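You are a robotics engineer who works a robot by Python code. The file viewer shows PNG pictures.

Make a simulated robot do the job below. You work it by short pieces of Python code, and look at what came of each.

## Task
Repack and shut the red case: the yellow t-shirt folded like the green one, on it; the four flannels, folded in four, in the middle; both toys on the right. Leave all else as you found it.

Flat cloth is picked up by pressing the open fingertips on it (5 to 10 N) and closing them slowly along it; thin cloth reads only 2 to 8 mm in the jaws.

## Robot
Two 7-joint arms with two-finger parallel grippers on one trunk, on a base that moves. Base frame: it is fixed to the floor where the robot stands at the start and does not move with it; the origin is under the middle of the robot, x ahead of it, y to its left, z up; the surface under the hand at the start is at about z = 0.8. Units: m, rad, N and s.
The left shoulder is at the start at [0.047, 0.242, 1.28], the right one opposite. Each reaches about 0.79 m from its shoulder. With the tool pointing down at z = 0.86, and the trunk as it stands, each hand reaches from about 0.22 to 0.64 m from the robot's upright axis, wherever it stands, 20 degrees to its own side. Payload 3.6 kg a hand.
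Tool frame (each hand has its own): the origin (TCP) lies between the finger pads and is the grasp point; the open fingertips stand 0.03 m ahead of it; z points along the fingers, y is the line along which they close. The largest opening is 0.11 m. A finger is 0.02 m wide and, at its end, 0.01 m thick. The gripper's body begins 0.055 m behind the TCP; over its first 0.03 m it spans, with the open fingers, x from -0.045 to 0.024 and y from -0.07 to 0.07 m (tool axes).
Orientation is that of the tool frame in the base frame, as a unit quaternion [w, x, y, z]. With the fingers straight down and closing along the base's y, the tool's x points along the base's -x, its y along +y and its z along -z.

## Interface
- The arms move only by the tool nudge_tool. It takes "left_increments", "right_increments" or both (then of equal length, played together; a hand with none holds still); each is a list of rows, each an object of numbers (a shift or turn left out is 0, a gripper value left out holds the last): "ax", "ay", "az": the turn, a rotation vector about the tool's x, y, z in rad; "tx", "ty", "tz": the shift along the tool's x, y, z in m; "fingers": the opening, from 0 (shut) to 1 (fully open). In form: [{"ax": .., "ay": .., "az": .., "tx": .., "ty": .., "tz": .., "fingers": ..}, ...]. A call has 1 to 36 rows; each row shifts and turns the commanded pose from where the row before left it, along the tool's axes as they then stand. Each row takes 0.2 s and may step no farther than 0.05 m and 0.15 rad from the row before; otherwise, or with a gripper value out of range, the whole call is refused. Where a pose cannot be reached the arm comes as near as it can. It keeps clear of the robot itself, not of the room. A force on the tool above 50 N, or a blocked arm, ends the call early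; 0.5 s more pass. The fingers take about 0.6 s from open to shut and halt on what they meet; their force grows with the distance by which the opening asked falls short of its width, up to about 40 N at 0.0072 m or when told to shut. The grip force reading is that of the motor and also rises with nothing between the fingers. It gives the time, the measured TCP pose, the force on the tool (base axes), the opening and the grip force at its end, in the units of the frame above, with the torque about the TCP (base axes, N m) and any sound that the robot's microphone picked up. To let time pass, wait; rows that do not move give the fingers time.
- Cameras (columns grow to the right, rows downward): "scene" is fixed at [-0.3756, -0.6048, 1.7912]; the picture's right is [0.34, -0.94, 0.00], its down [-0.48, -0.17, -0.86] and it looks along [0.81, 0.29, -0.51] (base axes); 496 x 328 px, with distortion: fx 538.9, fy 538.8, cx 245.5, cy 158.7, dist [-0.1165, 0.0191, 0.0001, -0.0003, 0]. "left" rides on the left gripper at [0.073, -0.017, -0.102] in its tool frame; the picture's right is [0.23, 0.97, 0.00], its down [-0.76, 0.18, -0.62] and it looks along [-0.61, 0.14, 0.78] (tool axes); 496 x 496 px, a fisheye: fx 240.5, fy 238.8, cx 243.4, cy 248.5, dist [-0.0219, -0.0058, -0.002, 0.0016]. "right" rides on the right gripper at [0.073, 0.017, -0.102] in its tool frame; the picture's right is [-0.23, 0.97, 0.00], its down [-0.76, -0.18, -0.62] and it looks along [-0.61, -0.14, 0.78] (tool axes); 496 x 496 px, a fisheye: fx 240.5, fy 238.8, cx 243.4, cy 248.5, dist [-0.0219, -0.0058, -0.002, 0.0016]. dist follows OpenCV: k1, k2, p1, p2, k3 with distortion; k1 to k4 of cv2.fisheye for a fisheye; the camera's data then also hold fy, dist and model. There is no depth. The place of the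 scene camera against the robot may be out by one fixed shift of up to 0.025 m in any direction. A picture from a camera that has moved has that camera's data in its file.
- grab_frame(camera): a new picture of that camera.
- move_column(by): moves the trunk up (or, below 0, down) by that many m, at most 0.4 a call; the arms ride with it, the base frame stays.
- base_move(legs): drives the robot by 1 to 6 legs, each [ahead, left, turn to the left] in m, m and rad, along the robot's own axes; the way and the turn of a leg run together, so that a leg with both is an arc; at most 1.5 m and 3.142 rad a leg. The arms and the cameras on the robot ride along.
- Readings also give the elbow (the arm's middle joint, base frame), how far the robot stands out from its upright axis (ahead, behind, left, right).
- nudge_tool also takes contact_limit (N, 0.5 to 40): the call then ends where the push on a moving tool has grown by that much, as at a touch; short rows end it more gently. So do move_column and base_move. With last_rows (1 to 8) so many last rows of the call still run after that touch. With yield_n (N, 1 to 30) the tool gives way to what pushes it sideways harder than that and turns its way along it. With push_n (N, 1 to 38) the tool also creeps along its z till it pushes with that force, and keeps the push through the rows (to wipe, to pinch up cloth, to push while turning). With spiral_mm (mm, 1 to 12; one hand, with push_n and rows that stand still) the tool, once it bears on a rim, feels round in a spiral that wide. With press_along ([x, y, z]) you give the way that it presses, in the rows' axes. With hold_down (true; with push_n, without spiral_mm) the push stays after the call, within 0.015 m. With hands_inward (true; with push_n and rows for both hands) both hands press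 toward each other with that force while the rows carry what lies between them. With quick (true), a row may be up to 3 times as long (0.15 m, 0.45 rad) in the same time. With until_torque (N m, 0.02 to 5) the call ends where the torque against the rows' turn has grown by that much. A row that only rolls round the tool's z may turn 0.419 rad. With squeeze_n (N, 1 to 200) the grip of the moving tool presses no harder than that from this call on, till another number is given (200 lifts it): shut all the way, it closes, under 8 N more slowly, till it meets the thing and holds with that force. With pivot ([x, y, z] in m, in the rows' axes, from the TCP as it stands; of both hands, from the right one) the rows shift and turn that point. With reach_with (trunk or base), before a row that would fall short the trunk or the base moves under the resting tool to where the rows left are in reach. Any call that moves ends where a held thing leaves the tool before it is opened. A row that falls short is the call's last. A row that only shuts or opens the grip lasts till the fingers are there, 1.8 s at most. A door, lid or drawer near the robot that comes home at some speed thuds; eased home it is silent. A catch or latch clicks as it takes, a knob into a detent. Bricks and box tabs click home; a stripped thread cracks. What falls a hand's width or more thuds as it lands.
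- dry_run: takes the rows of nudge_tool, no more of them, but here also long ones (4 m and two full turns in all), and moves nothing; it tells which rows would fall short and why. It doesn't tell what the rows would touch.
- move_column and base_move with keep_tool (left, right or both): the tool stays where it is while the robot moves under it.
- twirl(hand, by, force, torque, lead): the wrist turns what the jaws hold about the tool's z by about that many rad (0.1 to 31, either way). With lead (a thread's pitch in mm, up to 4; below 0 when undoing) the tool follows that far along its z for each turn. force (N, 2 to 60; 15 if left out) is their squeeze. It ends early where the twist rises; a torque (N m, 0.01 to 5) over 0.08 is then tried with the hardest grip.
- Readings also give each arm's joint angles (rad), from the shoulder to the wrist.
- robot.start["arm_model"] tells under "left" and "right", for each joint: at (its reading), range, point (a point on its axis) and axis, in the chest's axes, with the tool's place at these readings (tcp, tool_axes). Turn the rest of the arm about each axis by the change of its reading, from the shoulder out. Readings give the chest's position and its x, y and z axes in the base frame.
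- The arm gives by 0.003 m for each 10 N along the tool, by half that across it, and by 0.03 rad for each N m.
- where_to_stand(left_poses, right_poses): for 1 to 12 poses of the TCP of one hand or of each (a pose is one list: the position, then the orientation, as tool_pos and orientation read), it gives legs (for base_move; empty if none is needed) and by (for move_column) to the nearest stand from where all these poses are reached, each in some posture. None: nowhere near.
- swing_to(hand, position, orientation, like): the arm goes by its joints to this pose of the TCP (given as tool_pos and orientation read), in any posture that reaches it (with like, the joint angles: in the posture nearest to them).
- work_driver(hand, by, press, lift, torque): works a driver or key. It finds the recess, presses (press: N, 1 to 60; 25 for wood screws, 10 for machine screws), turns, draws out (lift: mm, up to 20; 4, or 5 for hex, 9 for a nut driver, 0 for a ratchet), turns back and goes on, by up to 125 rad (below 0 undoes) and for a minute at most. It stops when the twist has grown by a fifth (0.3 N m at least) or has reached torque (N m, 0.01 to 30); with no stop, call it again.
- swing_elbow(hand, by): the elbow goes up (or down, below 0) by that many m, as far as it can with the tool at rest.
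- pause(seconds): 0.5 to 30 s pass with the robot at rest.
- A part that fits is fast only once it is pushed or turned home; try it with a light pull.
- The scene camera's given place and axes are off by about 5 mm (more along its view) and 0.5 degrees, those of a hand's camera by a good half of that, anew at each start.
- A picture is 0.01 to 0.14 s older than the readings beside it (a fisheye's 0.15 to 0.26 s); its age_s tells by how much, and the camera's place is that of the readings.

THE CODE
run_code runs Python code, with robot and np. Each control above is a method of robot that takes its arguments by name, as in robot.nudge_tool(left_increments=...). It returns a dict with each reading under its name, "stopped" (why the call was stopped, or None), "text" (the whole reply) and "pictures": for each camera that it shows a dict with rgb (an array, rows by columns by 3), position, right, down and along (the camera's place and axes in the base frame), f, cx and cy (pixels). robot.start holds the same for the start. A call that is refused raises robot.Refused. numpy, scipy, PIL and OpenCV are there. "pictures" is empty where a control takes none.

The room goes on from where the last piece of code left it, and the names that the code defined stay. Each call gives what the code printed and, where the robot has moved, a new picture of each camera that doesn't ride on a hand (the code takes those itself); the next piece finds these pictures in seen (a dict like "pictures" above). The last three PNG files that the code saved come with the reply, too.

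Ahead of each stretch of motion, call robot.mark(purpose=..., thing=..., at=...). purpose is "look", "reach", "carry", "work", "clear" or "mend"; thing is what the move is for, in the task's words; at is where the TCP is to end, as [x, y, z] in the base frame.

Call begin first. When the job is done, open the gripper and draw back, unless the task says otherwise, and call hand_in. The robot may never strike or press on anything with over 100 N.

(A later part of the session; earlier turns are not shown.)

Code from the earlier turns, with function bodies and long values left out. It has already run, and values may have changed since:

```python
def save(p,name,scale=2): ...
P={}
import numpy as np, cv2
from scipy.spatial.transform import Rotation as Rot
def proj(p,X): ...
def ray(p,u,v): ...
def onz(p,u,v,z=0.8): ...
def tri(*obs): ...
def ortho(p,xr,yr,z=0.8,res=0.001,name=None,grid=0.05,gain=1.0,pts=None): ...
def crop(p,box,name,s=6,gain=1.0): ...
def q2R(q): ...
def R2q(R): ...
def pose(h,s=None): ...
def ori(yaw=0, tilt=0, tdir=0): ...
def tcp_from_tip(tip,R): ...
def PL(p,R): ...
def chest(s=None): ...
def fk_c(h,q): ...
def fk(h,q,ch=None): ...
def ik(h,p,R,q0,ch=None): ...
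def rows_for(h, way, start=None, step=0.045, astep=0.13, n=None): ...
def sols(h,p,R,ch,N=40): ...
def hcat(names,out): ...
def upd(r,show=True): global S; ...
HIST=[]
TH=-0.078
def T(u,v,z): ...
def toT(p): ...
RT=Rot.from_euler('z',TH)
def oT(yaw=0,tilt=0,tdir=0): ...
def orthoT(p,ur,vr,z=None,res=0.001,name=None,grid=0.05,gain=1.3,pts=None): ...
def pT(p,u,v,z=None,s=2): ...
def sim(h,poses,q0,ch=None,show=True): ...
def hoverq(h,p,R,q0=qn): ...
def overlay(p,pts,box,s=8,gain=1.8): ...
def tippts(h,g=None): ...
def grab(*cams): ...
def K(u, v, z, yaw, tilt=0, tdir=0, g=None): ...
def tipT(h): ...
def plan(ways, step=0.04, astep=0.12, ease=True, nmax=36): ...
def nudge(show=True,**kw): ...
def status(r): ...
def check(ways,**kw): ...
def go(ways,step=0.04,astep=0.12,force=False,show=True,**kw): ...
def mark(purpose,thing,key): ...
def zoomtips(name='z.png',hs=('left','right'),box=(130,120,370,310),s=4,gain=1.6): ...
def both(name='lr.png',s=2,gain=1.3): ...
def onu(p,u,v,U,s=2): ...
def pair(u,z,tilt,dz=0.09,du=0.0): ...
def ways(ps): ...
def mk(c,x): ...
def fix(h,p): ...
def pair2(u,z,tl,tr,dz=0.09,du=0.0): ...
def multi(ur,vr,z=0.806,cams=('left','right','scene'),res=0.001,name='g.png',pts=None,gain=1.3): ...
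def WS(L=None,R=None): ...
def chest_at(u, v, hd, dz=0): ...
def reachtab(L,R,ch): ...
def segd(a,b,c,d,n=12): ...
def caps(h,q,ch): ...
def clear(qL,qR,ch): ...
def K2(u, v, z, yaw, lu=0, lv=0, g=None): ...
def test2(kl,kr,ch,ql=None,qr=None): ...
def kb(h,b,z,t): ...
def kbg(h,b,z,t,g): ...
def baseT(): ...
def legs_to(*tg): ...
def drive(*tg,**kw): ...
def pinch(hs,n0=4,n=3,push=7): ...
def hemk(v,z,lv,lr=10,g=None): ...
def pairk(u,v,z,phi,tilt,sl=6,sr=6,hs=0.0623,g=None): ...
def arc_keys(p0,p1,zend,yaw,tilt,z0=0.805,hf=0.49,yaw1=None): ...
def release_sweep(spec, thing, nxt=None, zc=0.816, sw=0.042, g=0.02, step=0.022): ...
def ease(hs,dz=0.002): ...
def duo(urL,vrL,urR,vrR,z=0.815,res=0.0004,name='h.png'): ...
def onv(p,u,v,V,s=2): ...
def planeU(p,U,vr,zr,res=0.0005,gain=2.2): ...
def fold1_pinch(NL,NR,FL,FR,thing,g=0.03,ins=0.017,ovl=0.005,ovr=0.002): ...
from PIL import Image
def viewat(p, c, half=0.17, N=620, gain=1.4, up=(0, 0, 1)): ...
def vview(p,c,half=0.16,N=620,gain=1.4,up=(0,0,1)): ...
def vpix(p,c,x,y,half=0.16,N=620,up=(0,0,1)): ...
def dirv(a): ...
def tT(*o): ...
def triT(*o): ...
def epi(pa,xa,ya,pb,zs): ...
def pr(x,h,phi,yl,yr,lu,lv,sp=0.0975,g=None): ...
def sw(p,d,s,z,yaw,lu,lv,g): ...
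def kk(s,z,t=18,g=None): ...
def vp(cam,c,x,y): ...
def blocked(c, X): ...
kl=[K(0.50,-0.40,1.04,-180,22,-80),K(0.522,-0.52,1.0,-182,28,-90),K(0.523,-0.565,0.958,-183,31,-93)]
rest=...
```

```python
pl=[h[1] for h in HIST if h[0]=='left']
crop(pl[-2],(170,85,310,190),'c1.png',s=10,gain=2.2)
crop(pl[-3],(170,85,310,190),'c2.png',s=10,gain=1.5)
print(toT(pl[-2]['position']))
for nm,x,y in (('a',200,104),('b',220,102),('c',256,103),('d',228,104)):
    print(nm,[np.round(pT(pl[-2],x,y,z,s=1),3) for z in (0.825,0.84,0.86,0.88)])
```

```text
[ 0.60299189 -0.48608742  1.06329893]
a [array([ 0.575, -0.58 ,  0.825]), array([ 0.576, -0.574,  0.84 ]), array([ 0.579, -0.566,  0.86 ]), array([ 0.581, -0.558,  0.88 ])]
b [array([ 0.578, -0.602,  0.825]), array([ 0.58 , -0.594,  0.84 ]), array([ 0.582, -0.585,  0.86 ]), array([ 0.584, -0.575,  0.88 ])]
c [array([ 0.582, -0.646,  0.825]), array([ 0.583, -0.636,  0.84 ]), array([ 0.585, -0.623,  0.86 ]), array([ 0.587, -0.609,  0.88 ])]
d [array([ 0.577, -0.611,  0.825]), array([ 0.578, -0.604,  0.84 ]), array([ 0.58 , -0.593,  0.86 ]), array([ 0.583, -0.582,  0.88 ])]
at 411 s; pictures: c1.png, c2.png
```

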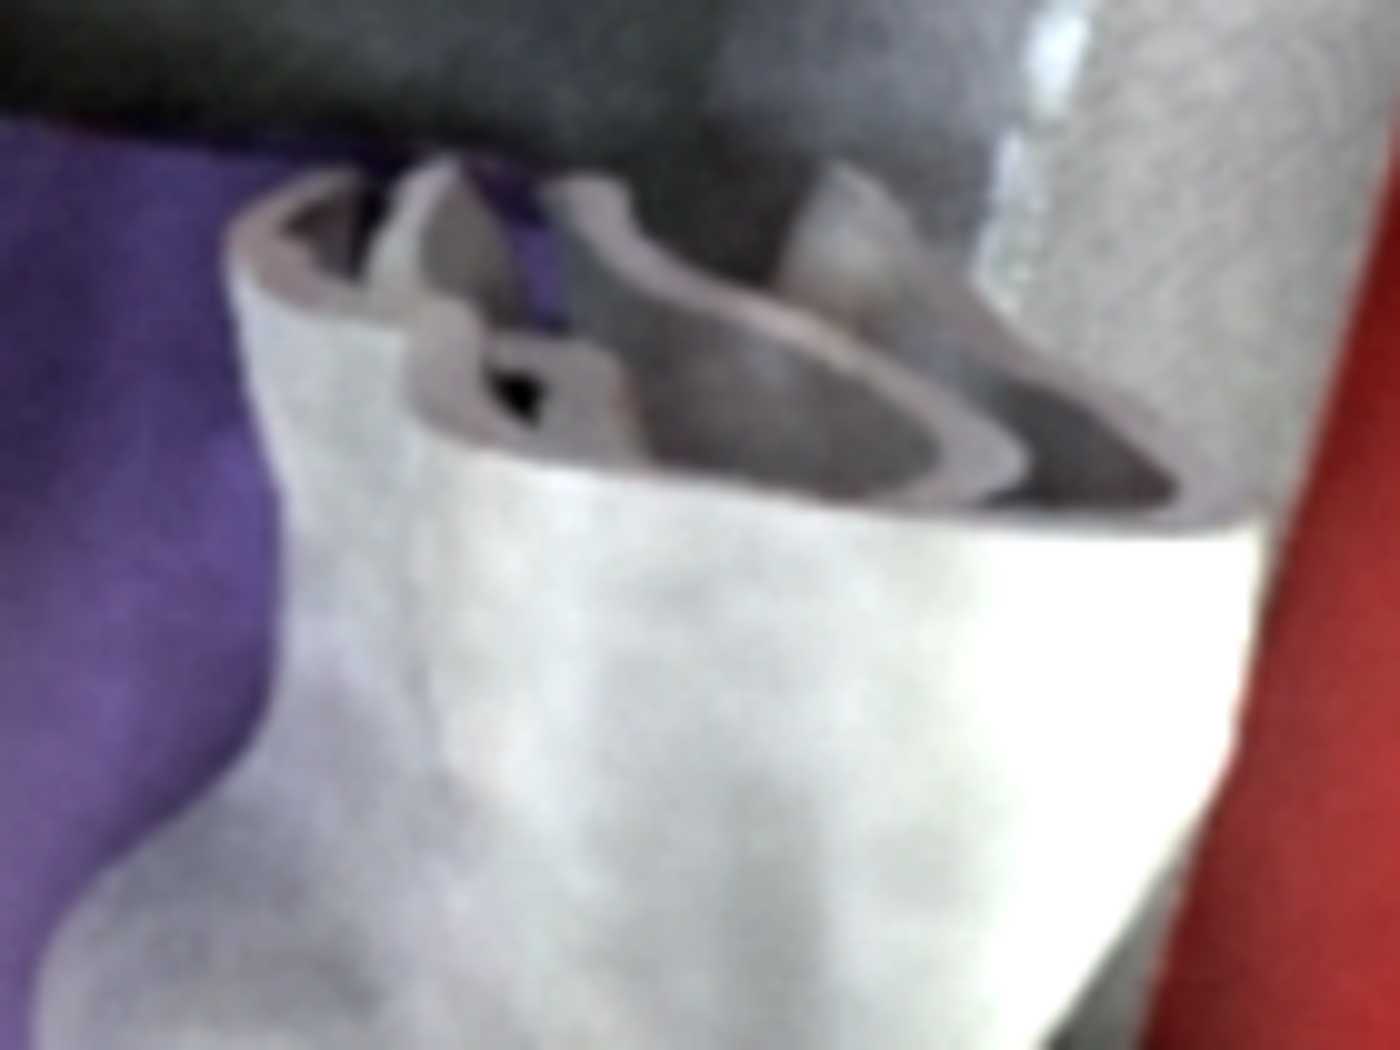

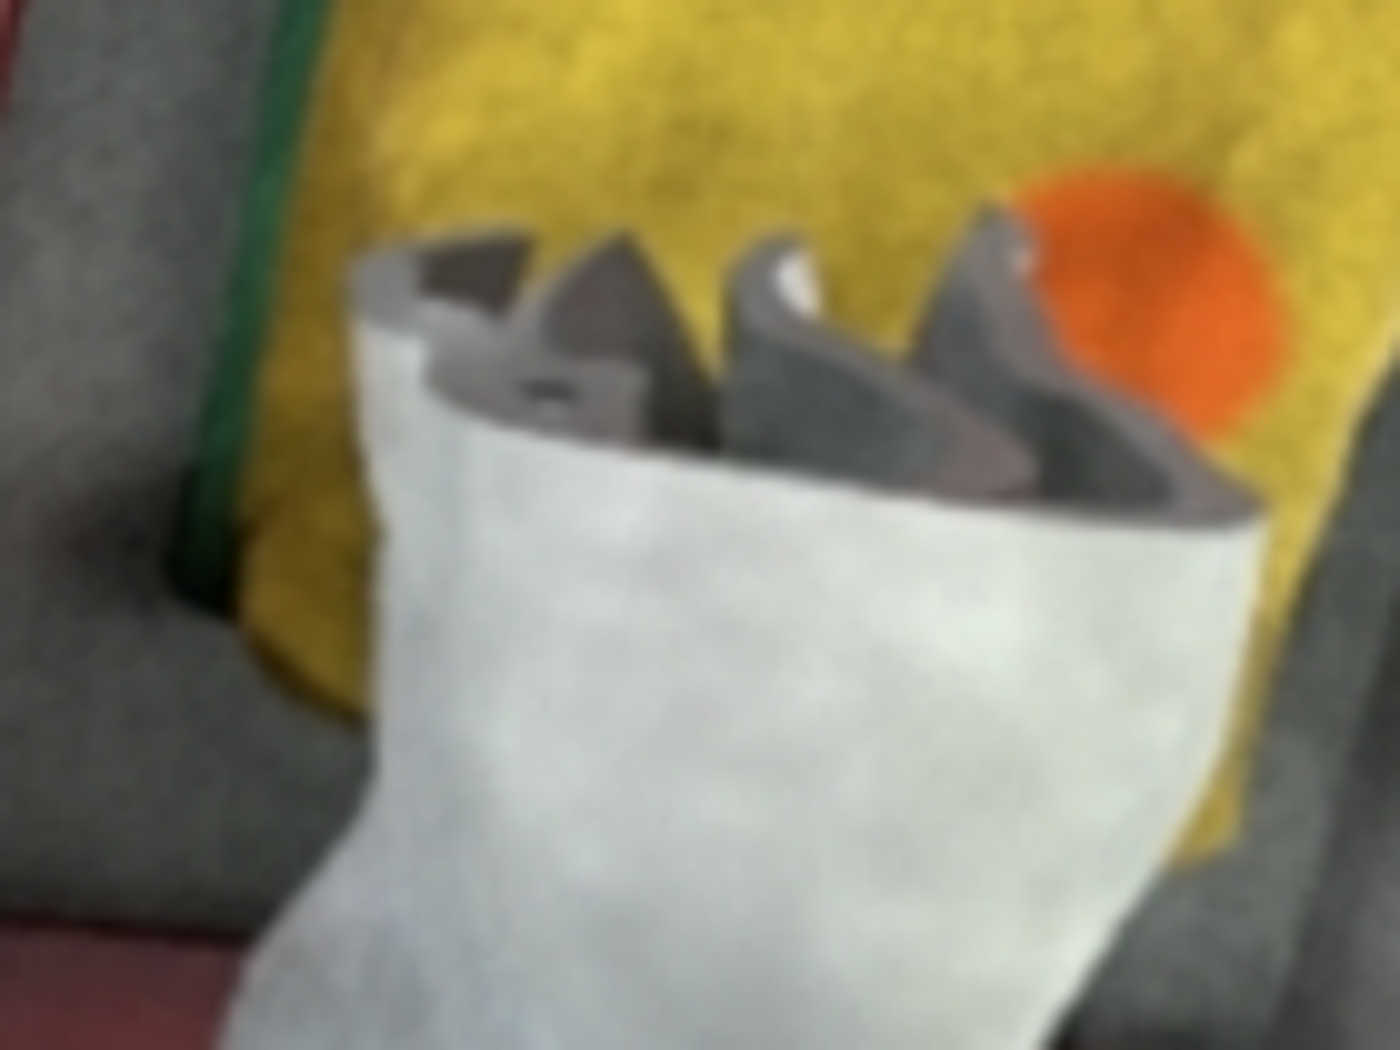

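```python
up=[K(0.525,-0.528,0.885,-183,24,-93),K(0.524,-0.552,0.935,-183,29,-93),K(0.523,-0.575,0.968,-183,33,-93),K(0.522,-0.598,0.968,-183,35,-93)]
dn=[K(0.522,-0.60,0.955,-183,35,-93),K(0.523,-0.583,0.938,-183,33,-93),K(0.524,-0.55,0.905,-183,28,-93),K(0.525,-0.52,0.874,-183,23,-93),K(0.526,-0.501,0.85,-183,20,-93)]
check({'left':up+dn},step=0.03)
mark('mend','white flannel',dn[-1])
go({'left':up},step=0.025,show=False)
go({'left':dn},step=0.02)
grab('scene','left')
crop(P['left'],(170,70,400,300),'c1.png',s=5,gain=1.8)
multi((0.40,0.80),(-0.80,-0.40),z=0.84,cams=('left','scene'),res=0.00055)
```

```text
12 rows: every row is in reach
t 415.5 stopped: None
  left tip [ 0.5258 -0.5007  0.8493] F [-0.2, 0.7, 1.1] gap 0.009 36.4 q [1.66, -0.06, -1.34, 1.03, 1.99, -1.66, -1.65]
  right tip [ 0.7399 -0.7758  1.0297] F [0.6, 0.0, -0.4] gap 0.0486 0.1 q [1.68, 1.01, -1.44, 1.46, 0.24, -0.52, -1.6]
  ["left joints allow a turn about the tool's z of: [1.396, -5.061]"]
at 415 s; pictures: scene, c1.png, g.png
```

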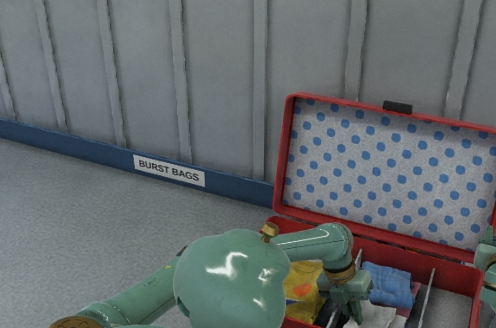

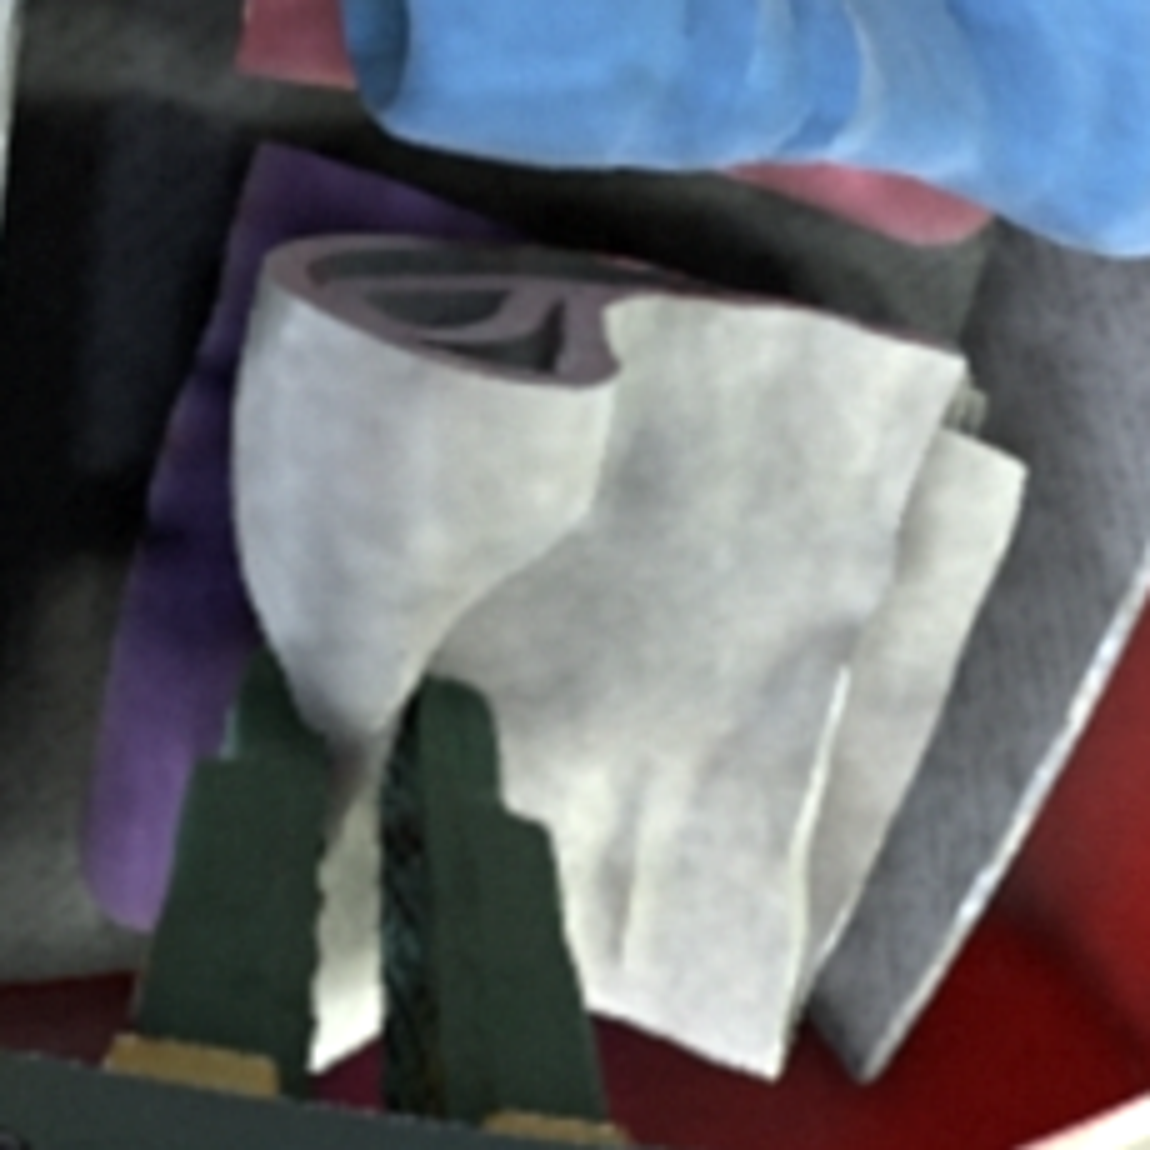

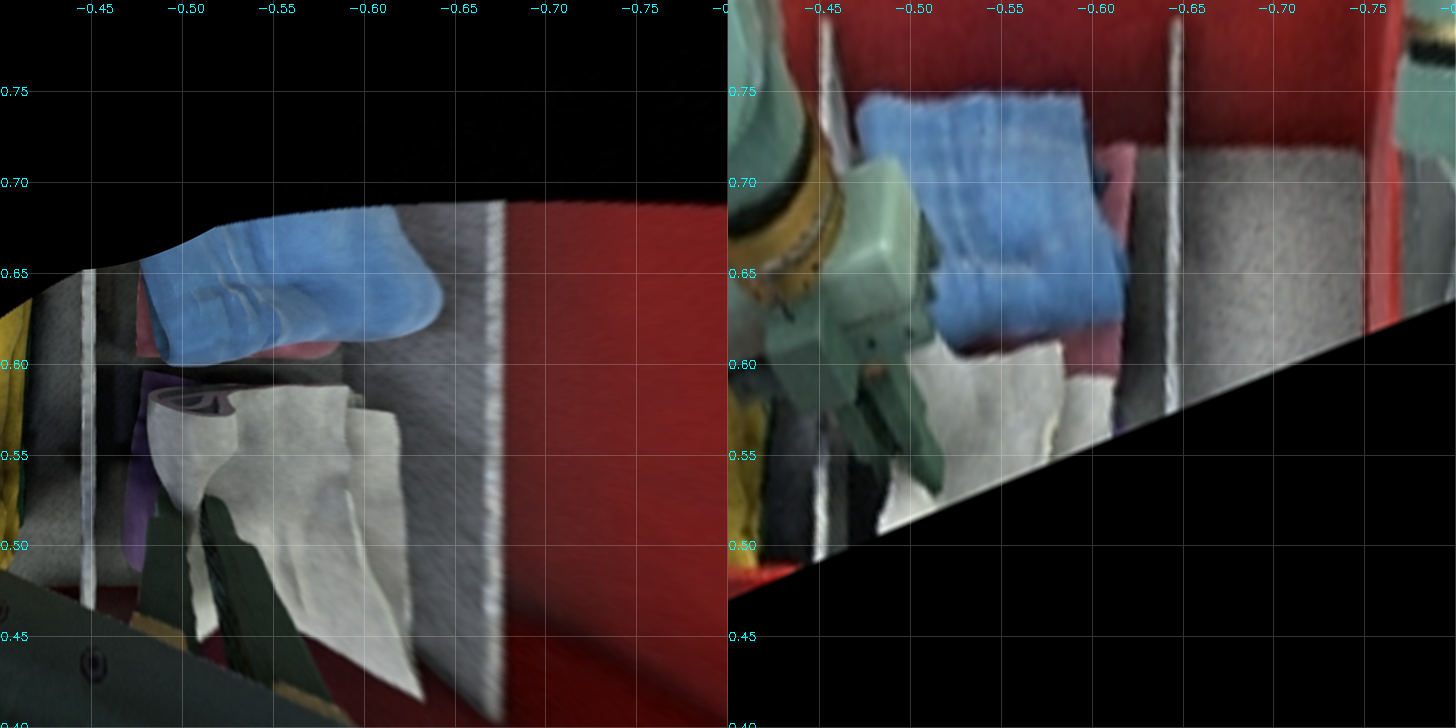

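```python
pr_=[h[1] for h in HIST if h[0]=='right']
ps_=[h[1] for h in HIST if h[0]=='scene']
tab=(0.885,-0.48,1.21)
c=[]
for i,(nm,p) in enumerate(HIST):
    if nm=='scene': continue
    X=np.array(T(*tab)); uv=np.asarray(proj(p,X[None])).ravel(); d=X-np.array(p['position'])
    if np.hypot(uv[0]-243,uv[1]-248)<250 and 0<uv[0]<496 and 0<uv[1]<496 and d@np.array(p['along'])>0 and not (uv[1]>275 and 60<uv[0]<410):
        c.append(i); print(i,nm,np.round(toT(p['position']),2),np.round(uv))
ims=[vview(HIST[i][1],tab,half=0.08,N=460,gain=1.8) for i in c[-3:]]+[vview(ps_[-1],tab,half=0.08,N=460,gain=1.8)]
Image.fromarray(np.hstack(ims)).save('v.png')
```

```text
52 right [0.32 0.18 1.07] [ 60. 411.]
55 right [0.3  0.45 0.96] [ 30. 379.]
58 right [0.3  0.48 0.94] [ 33. 367.]
71 right [ 0.41 -0.47  1.23] [  5. 185.]
112 right [0.32 0.77 0.93] [ 22. 365.]
114 right [0.32 0.77 0.93] [ 23. 364.]
116 right [0.36 0.75 1.13] [ 48. 307.]
118 right [ 0.45 -0.62  1.17] [ 34. 286.]
184 right [ 0.47 -0.63  1.16] [ 21. 312.]
at 415 s; pictures: v.png
```

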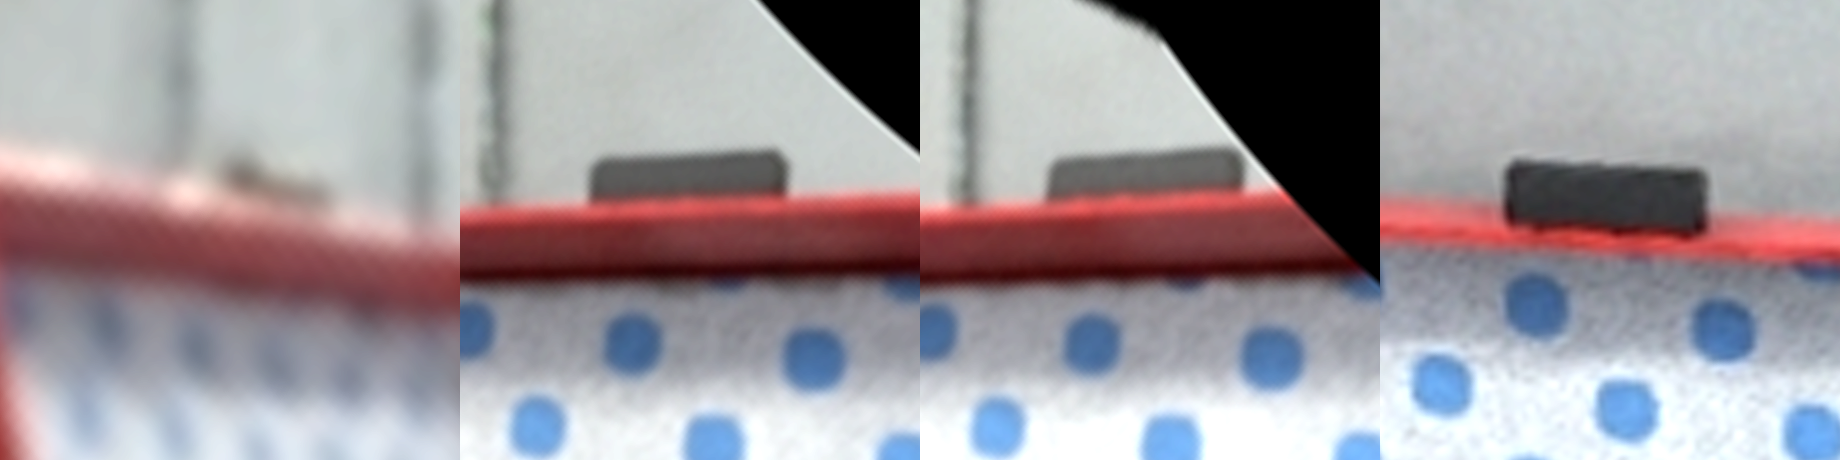

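```python
from PIL import ImageDraw
def vp2(p,x,y): return vpix(p,tab,x,y,half=0.08,N=460)
print('tab TL',triT(vp2(HIST[118][1],592-460,160),vp2(HIST[184][1],1050-920,160),vp2(ps_[-1],1507-1380,163)))
print('tab TR',triT(vp2(HIST[118][1],785-460,151),vp2(HIST[184][1],1243-920,150),vp2(ps_[-1],1706-1380,172)))
LID=dict(uh=0.768,zh=0.888,th=110,L=0.337,D=0.048,vl=-0.197,vr=-0.767,gap=0.002,ts=0.012,tt=0.008,tl=0.024,tv=(-0.446,-0.516))
def lidpt(r,d,v,th=None,M=None):
    M=M or LID; th=np.radians(M['th'] if th is None else th)
    er=np.array([-np.cos(th),np.sin(th)]); en=np.array([np.sin(th),np.cos(th)])
    q=np.array([M['uh'],M['zh']])+r*er+d*en
    return np.array([q[0],v,q[1]])
def lidlines(th=None,M=None):
    M=M or LID; L=[]
    for d in (M['gap'],M['D']):
        c=[lidpt(r,d,v,th,M) for r,v in ((0.003,M['vl']),(M['L'],M['vl']),(M['L'],M['vr']),(0.003,M['vr']),(0.003,M['vl']))]
        L+=list(zip(c[:-1],c[1:]))
    for d in (M['ts'],M['ts']+M['tt']):
        c=[lidpt(r,d,v,th,M) for r,v in ((M['L'],M['tv'][0]),(M['L']+M['tl'],M['tv'][0]),(M['L']+M['tl'],M['tv'][1]),(M['L'],M['tv'][1]))]
        L+=list(zip(c[:-1],c[1:]))
    z=M['zh']-0.002
    c=[np.array([u,v,z]) for u,v in ((M['uh']-0.003,M['vl']),(M['uh']-M['L'],M['vl']),(M['uh']-M['L'],M['vr']),(M['uh']-0.003,M['vr']),(M['uh']-0.003,M['vl']))]
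    L+=list(zip(c[:-1],c[1:]))
    return L
def wire(p,lines,s=2,gain=1.3,col=(0,255,255)):
    im=Image.fromarray(np.clip(p['rgb']*float(gain),0,255).astype(np.uint8)); im=im.resize((im.width*s,im.height*s),Image.BICUBIC); d=ImageDraw.Draw(im)
    for a,b in lines:
        X=np.array([T(*(a+(b-a)*t)) for t in np.linspace(0,1,30)])
        ok=(X-np.array(p['position']))@np.array(p['along'])>0.01
        uv=(np.asarray(proj(p,X))+0.5)*s
        for k in range(29):
            if ok[k] and ok[k+1]: d.line([tuple(uv[k][:2]),tuple(uv[k+1][:2])],fill=col)
    return im
a=wire(pr_[-1],lidlines()); b=wire(HIST[184][1],lidlines())
Image.fromarray(np.hstack([np.array(a),np.array(b)])[:800]).save('w1.png')
wire(HIST[0][1] if HIST[0][0]=='scene' else ps_[0],lidlines(),s=5).crop((1000,350,2480,1640)).save('w2.png')
```

```text
tab TL (array([ 0.8802, -0.4447,  1.2356]), array([0.0006, 0.0007, 0.0002]))
tab TR (array([ 0.882 , -0.5145,  1.2355]), array([0.0005, 0.0003, 0.0008]))
at 415 s; pictures: w1.png, w2.png
```

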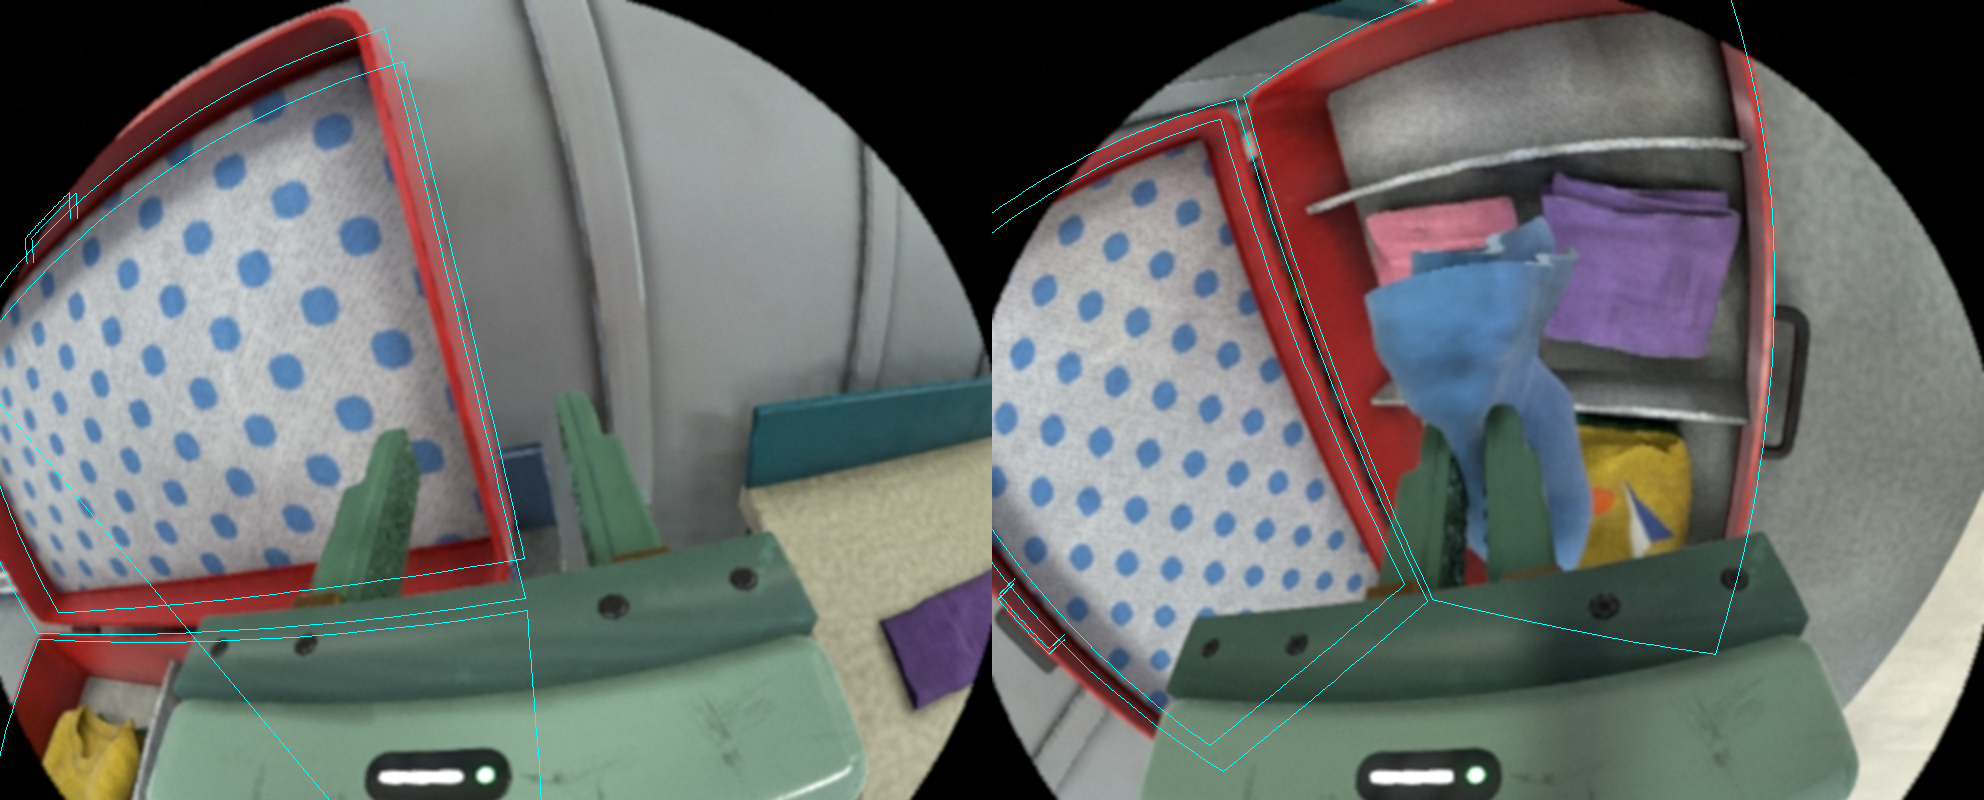

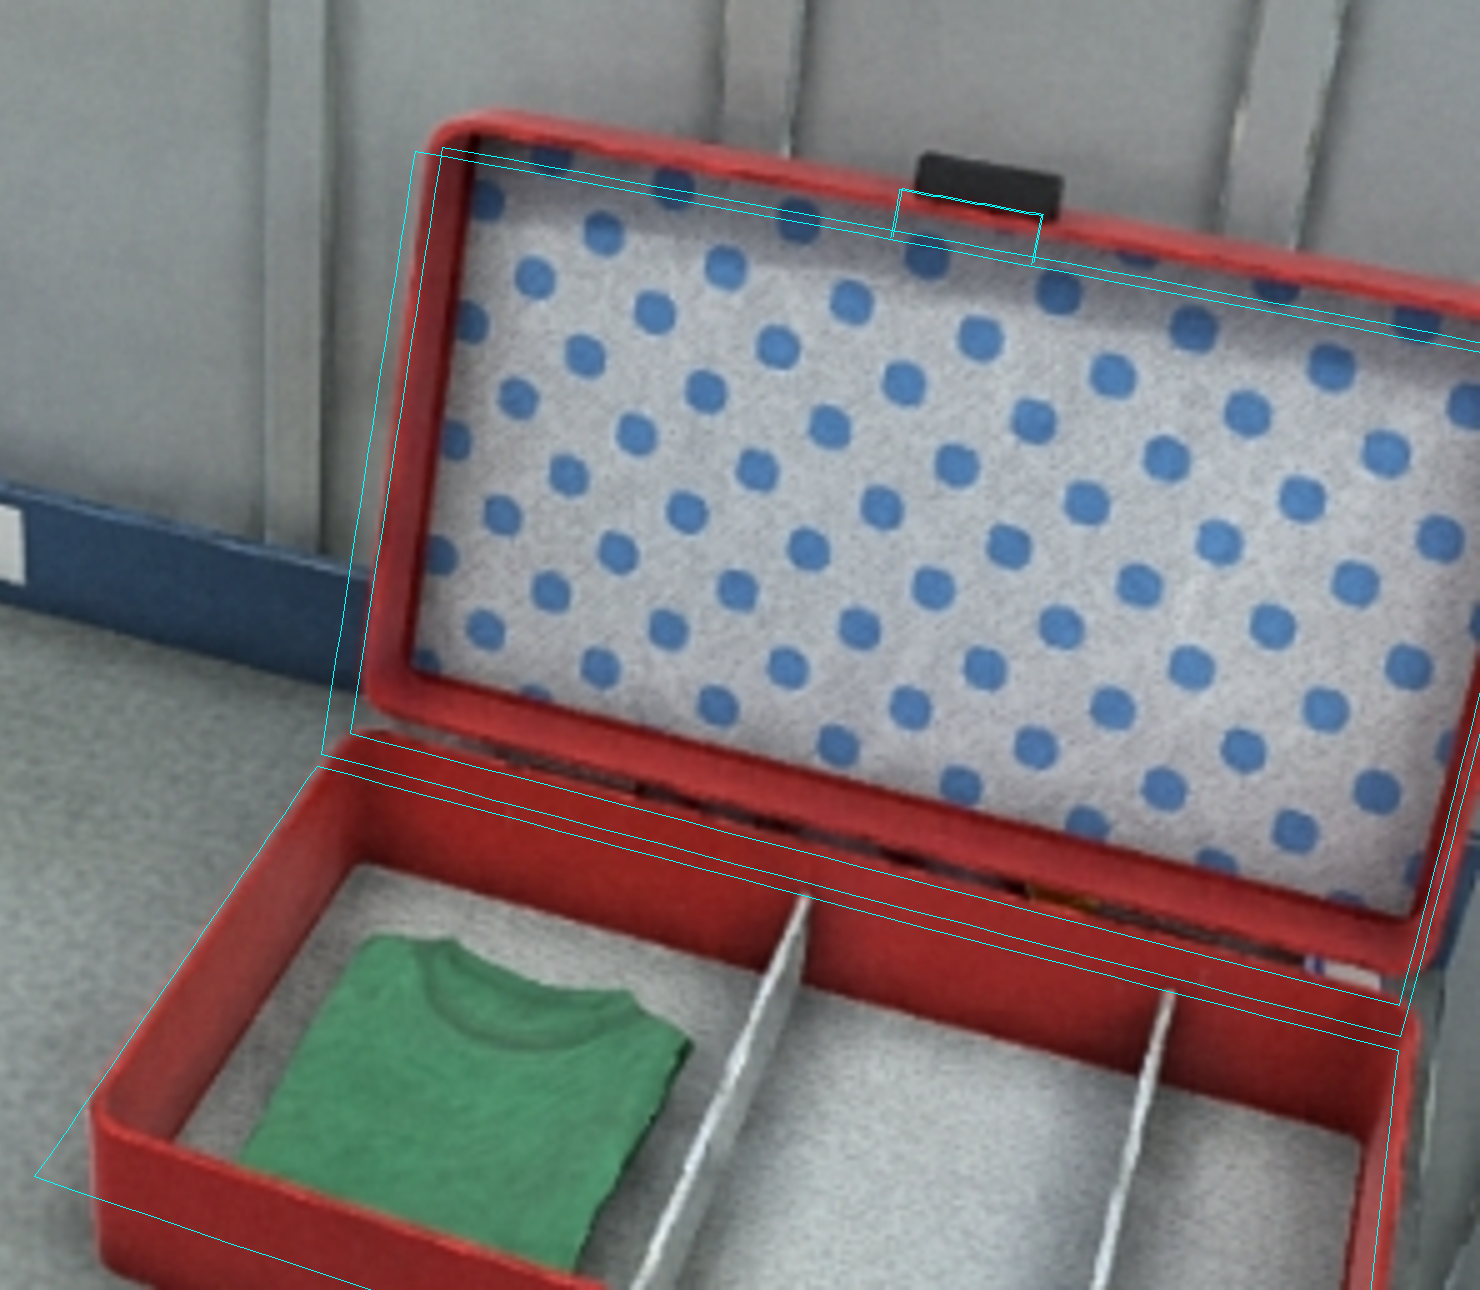

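```python
LID.update(th=106,vr=-0.760,vl=-0.20,L=0.340,tl=0.025,ts=0.012,tv=(-0.445,-0.515))
a=wire(pr_[-1],lidlines(),s=4).crop((500,0,1200,1300)); b=wire(HIST[184][1],lidlines(),s=4).crop((0,0,1000,1300))
Image.fromarray(np.hstack([np.array(a),np.array(b)])).save('w1.png')
wire(ps_[-8],lidlines(),s=5).crop((1000,350,2480,1640)).save('w2.png')
print([ (i,h[1].get('fixed')) for i,h in enumerate(HIST) if h[0]=='scene'][:4])
```

```text
[(14, None), (17, True), (20, True), (23, True)]
at 415 s; pictures: w1.png, w2.png
```

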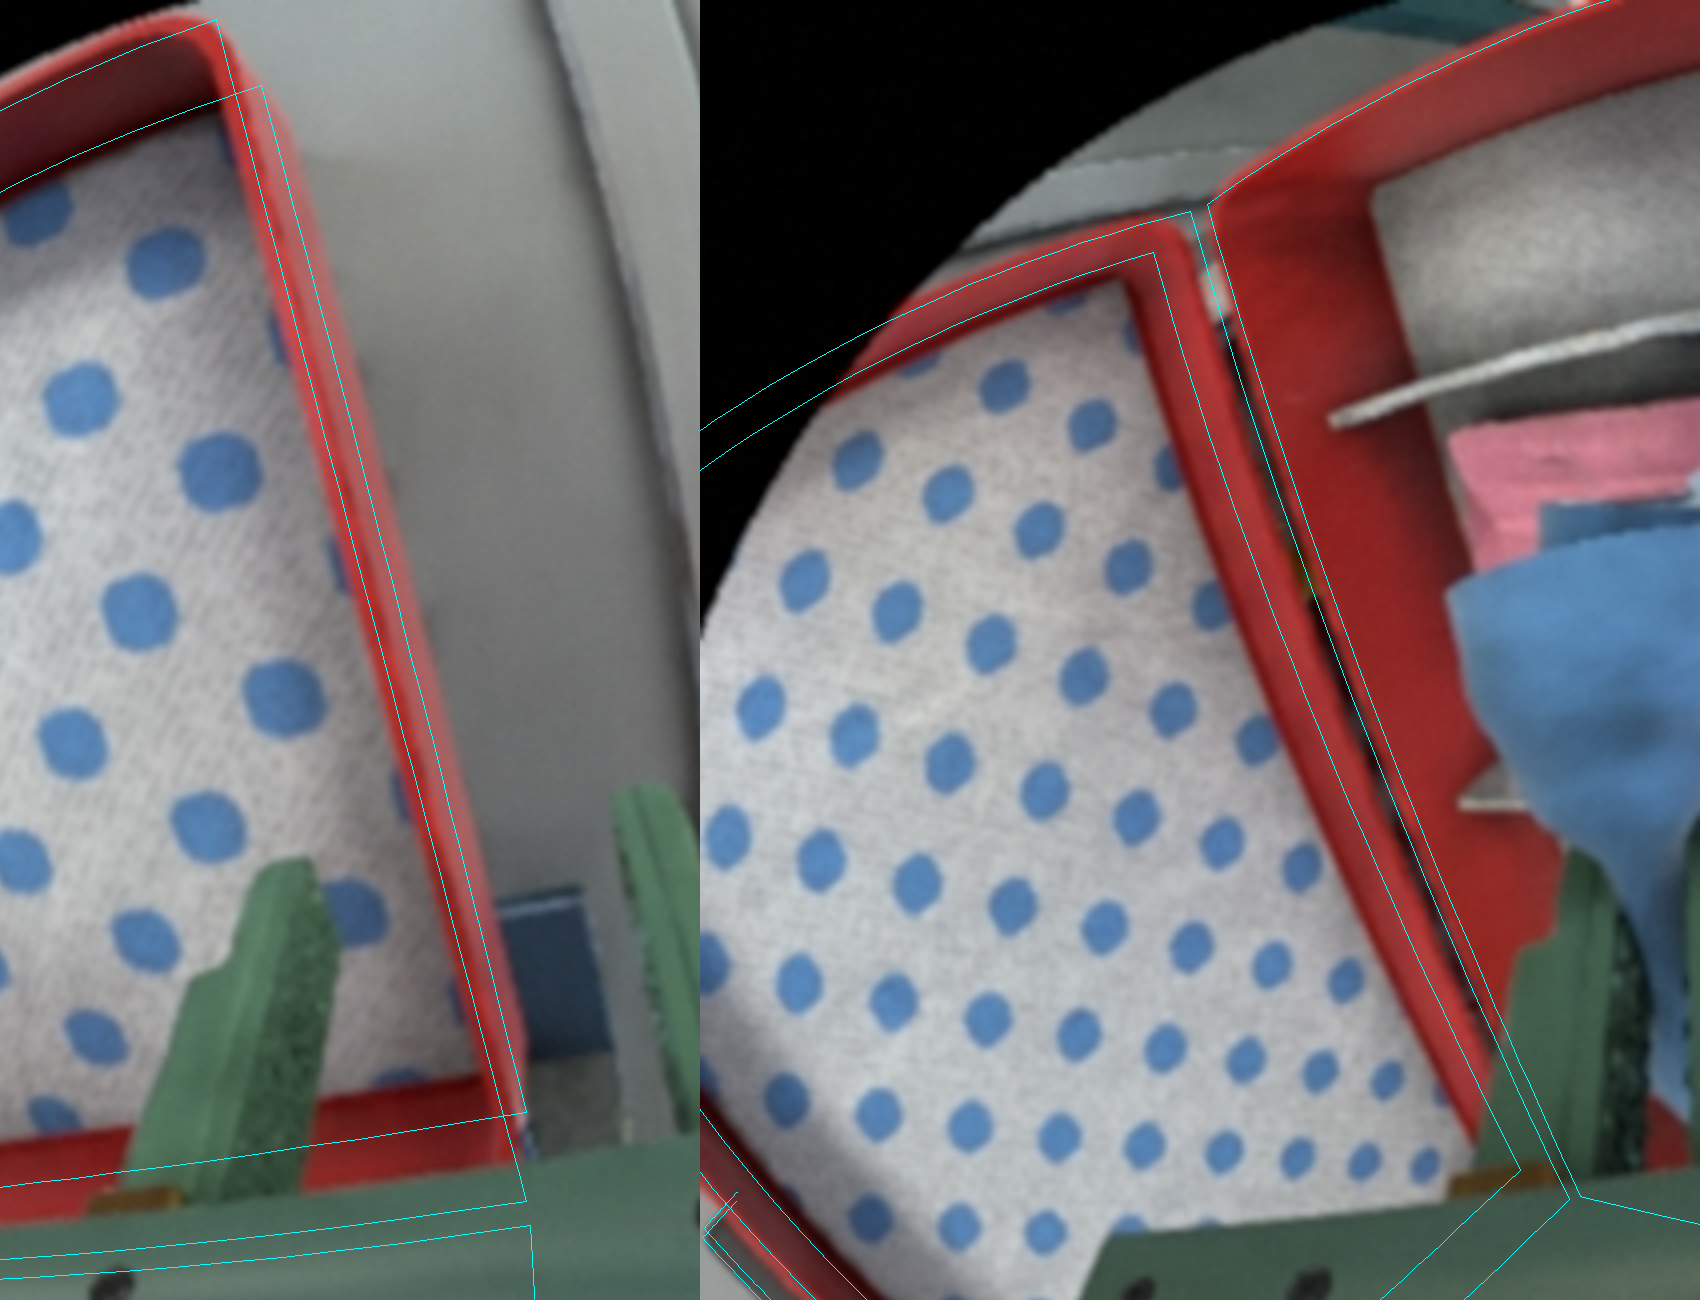

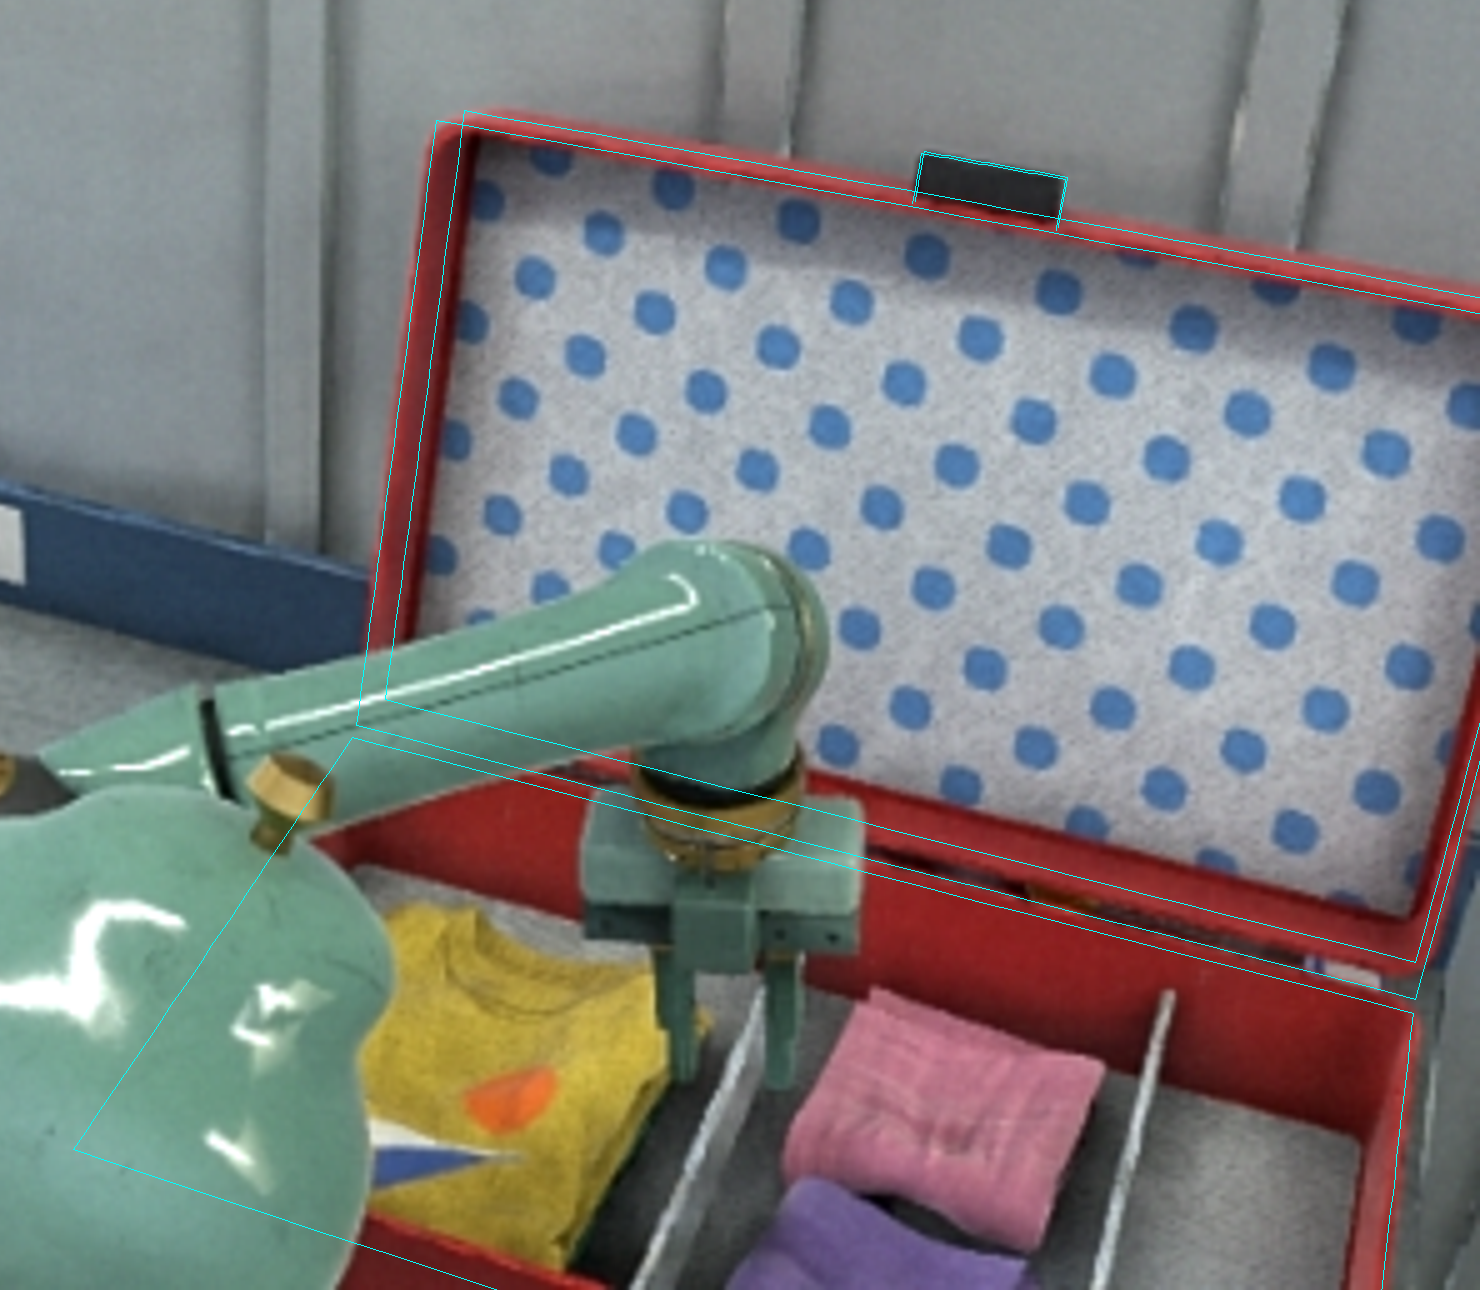

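```python
LID.update(uh=0.772,zh=0.891,th=105.5,L=0.341,vr=-0.762,vl=-0.198,tl=0.022)
k0=K(0.5,0,1,0); print([type(x) for x in k0],len(k0))
RTm=Rot.from_euler('z',TH).as_matrix() if 'TH' in globals() else None
print(TH, type(oT(0,0,0)), type(RT))
```

```text
[<class 'numpy.ndarray'>, <class 'scipy.spatial.transform._rotation.Rotation'>, <class 'NoneType'>] 3
-0.078 <class 'scipy.spatial.transform._rotation.Rotation'> <class 'scipy.spatial.transform._rotation.Rotation'>
at 415 s; pictures: none, as the robot has not moved
```

```python
def KR(tip,RTf,g=None):
    # key from fingertip position (T) and rotation given in T frame
    R=RT*RTf
    p=np.array(T(*tip))-0.03*R.apply([0,0,1])
    return (p,R,None if g is None else min(1.0,g/0.11))
t1=K(0.5,-0.3,1.0,-130,80,-40,g=0.03); t2=KR((0.5,-0.3,1.0),RT.inv()*oT(-130,80,-40),0.03)
print(t1[0]-t2[0],(t1[1].inv()*t2[1]).magnitude(),t1[2],t2[2])
def tabk(th,dr=0.0,g=0.026,off=10,beta=40,dn=0.0,v=-0.478,yaw0=-90):
    # fingers cage the tab; lower finger's inner face under the tab
    R0=RT.inv()*oT(yaw0-beta,90-off,-beta)
    R=Rot.from_euler('y',th,degrees=True)*R0
    tip=lidpt(LID['L']+LID['tl']-0.011+dr, LID['ts']+g/2-0.002+dn, v, th)
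    return KR(tip,R,g)
def wallk(th,pitch,dd=0.0,g=None,r=0.15,v=-0.759):
    c=lidpt(r,0.014,v,th); R=RT.inv()*oT(180,90-pitch,0)
    return KR(c+(0.012+dd)*R.apply([0,0,1]),R,g)
for th in (55,30,0):
    k=tabk(th); print(th,np.round(toT(k[0]+0.03*k[1].apply([0,0,1])),3),np.round((RT.inv()*k[1]).as_matrix().T,2).tolist())
Lw=[K(0.522,-0.495,0.90,-183,18,-93,g=0.034),K(0.50,-0.45,1.02,-165,22,-70,g=0.034),tabk(55,dr=0.06,g=0.04)]
Rw=[wallk(105.5,6,dd=-0.09,g=0.04),wallk(105.5,6,dd=-0.05,g=0.036),wallk(105.5,6,g=0.036)]
check({'left':Lw,'right':Rw},step=0.06,astep=0.2)
check({'left':Lw+[Lw[-1]]*3+[tabk(55)],'right':Rw+[wallk(90,0),wallk(72,-5),wallk(55,-10),wallk(55,-10)]},step=0.08,astep=0.25)
check({'left':Lw+[tabk(t) for t in (55,40,25,10,0)]},step=0.08,astep=0.25)
```

```text
[0. 0. 0.] 2.355138688025662e-16 0.2727272727272727 0.2727272727272727
55 [ 0.589 -0.478  1.193] [[0.37, 0.77, -0.53], [0.88, -0.11, 0.46], [0.29, -0.63, -0.72]]
30 [ 0.479 -0.478  1.087] [[0.56, 0.77, -0.32], [0.61, -0.11, 0.79], [0.57, -0.63, -0.53]]
0 [ 0.42  -0.478  0.914] [[0.64, 0.77, -0.0], [0.13, -0.11, 0.98], [0.75, -0.63, -0.17]]
13 rows: every row is in reach
17 rows: every row is in reach
24 rows: every row is in reach
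at 415 s; pictures: scene
```

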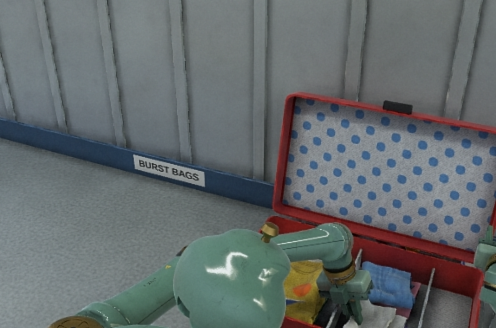

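```python
k=K(0.526,-0.507,0.847,-183,20,-93)
mark('carry','white flannel',k)
go({'left':[k]},show=False)
mark('clear','white flannel',Lw[0])
nudge(left_increments=[{'fingers':0.15},{'fingers':0.23},{'fingers':0.31}],show=False)
go({'left':[K(0.525,-0.500,0.872,-183,20,-93,g=0.034),K(0.515,-0.48,0.95,-178,20,-88,g=0.034)]},step=0.035,show=False)
grab('left'); PW=P['left']
mark('reach','lid of the red case',Rw[-1])
go({'left':[K(0.505,-0.455,1.04,-162,24,-68,g=0.036),tabk(48,dr=0.075,g=0.04),tabk(55,dr=0.06,g=0.04)],'right':Rw},step=0.04)
grab('scene','left','right'); both()
crop(PW,(60,0,440,290),'c1.png',s=4,gain=1.6)
wire(P['right'],lidlines(),s=4).crop((600,400,1400,1200)).save('w1.png')
```

```text
t 427.1 stopped: None
  left tip [ 0.5612 -0.4784  1.2459] F [-0.6, 1.7, 0.9] gap 0.0399 0.1 q [2.35, -0.03, -1.22, 0.7, 2.41, -1.7, -0.43]
  right tip [ 0.8365 -0.7583  1.0323] F [0.4, 0.0, -0.3] gap 0.0375 0.0 q [1.8, 0.62, -1.6, 0.8, 0.36, -0.22, -1.79]
  ["left joints allow a turn about the tool's z of: [2.618, -3.491]", "right joints allow a turn about the tool's z of: [6.283, -2.967]"]
at 427 s; pictures: scene, lr.png, c1.png, w1.png
```

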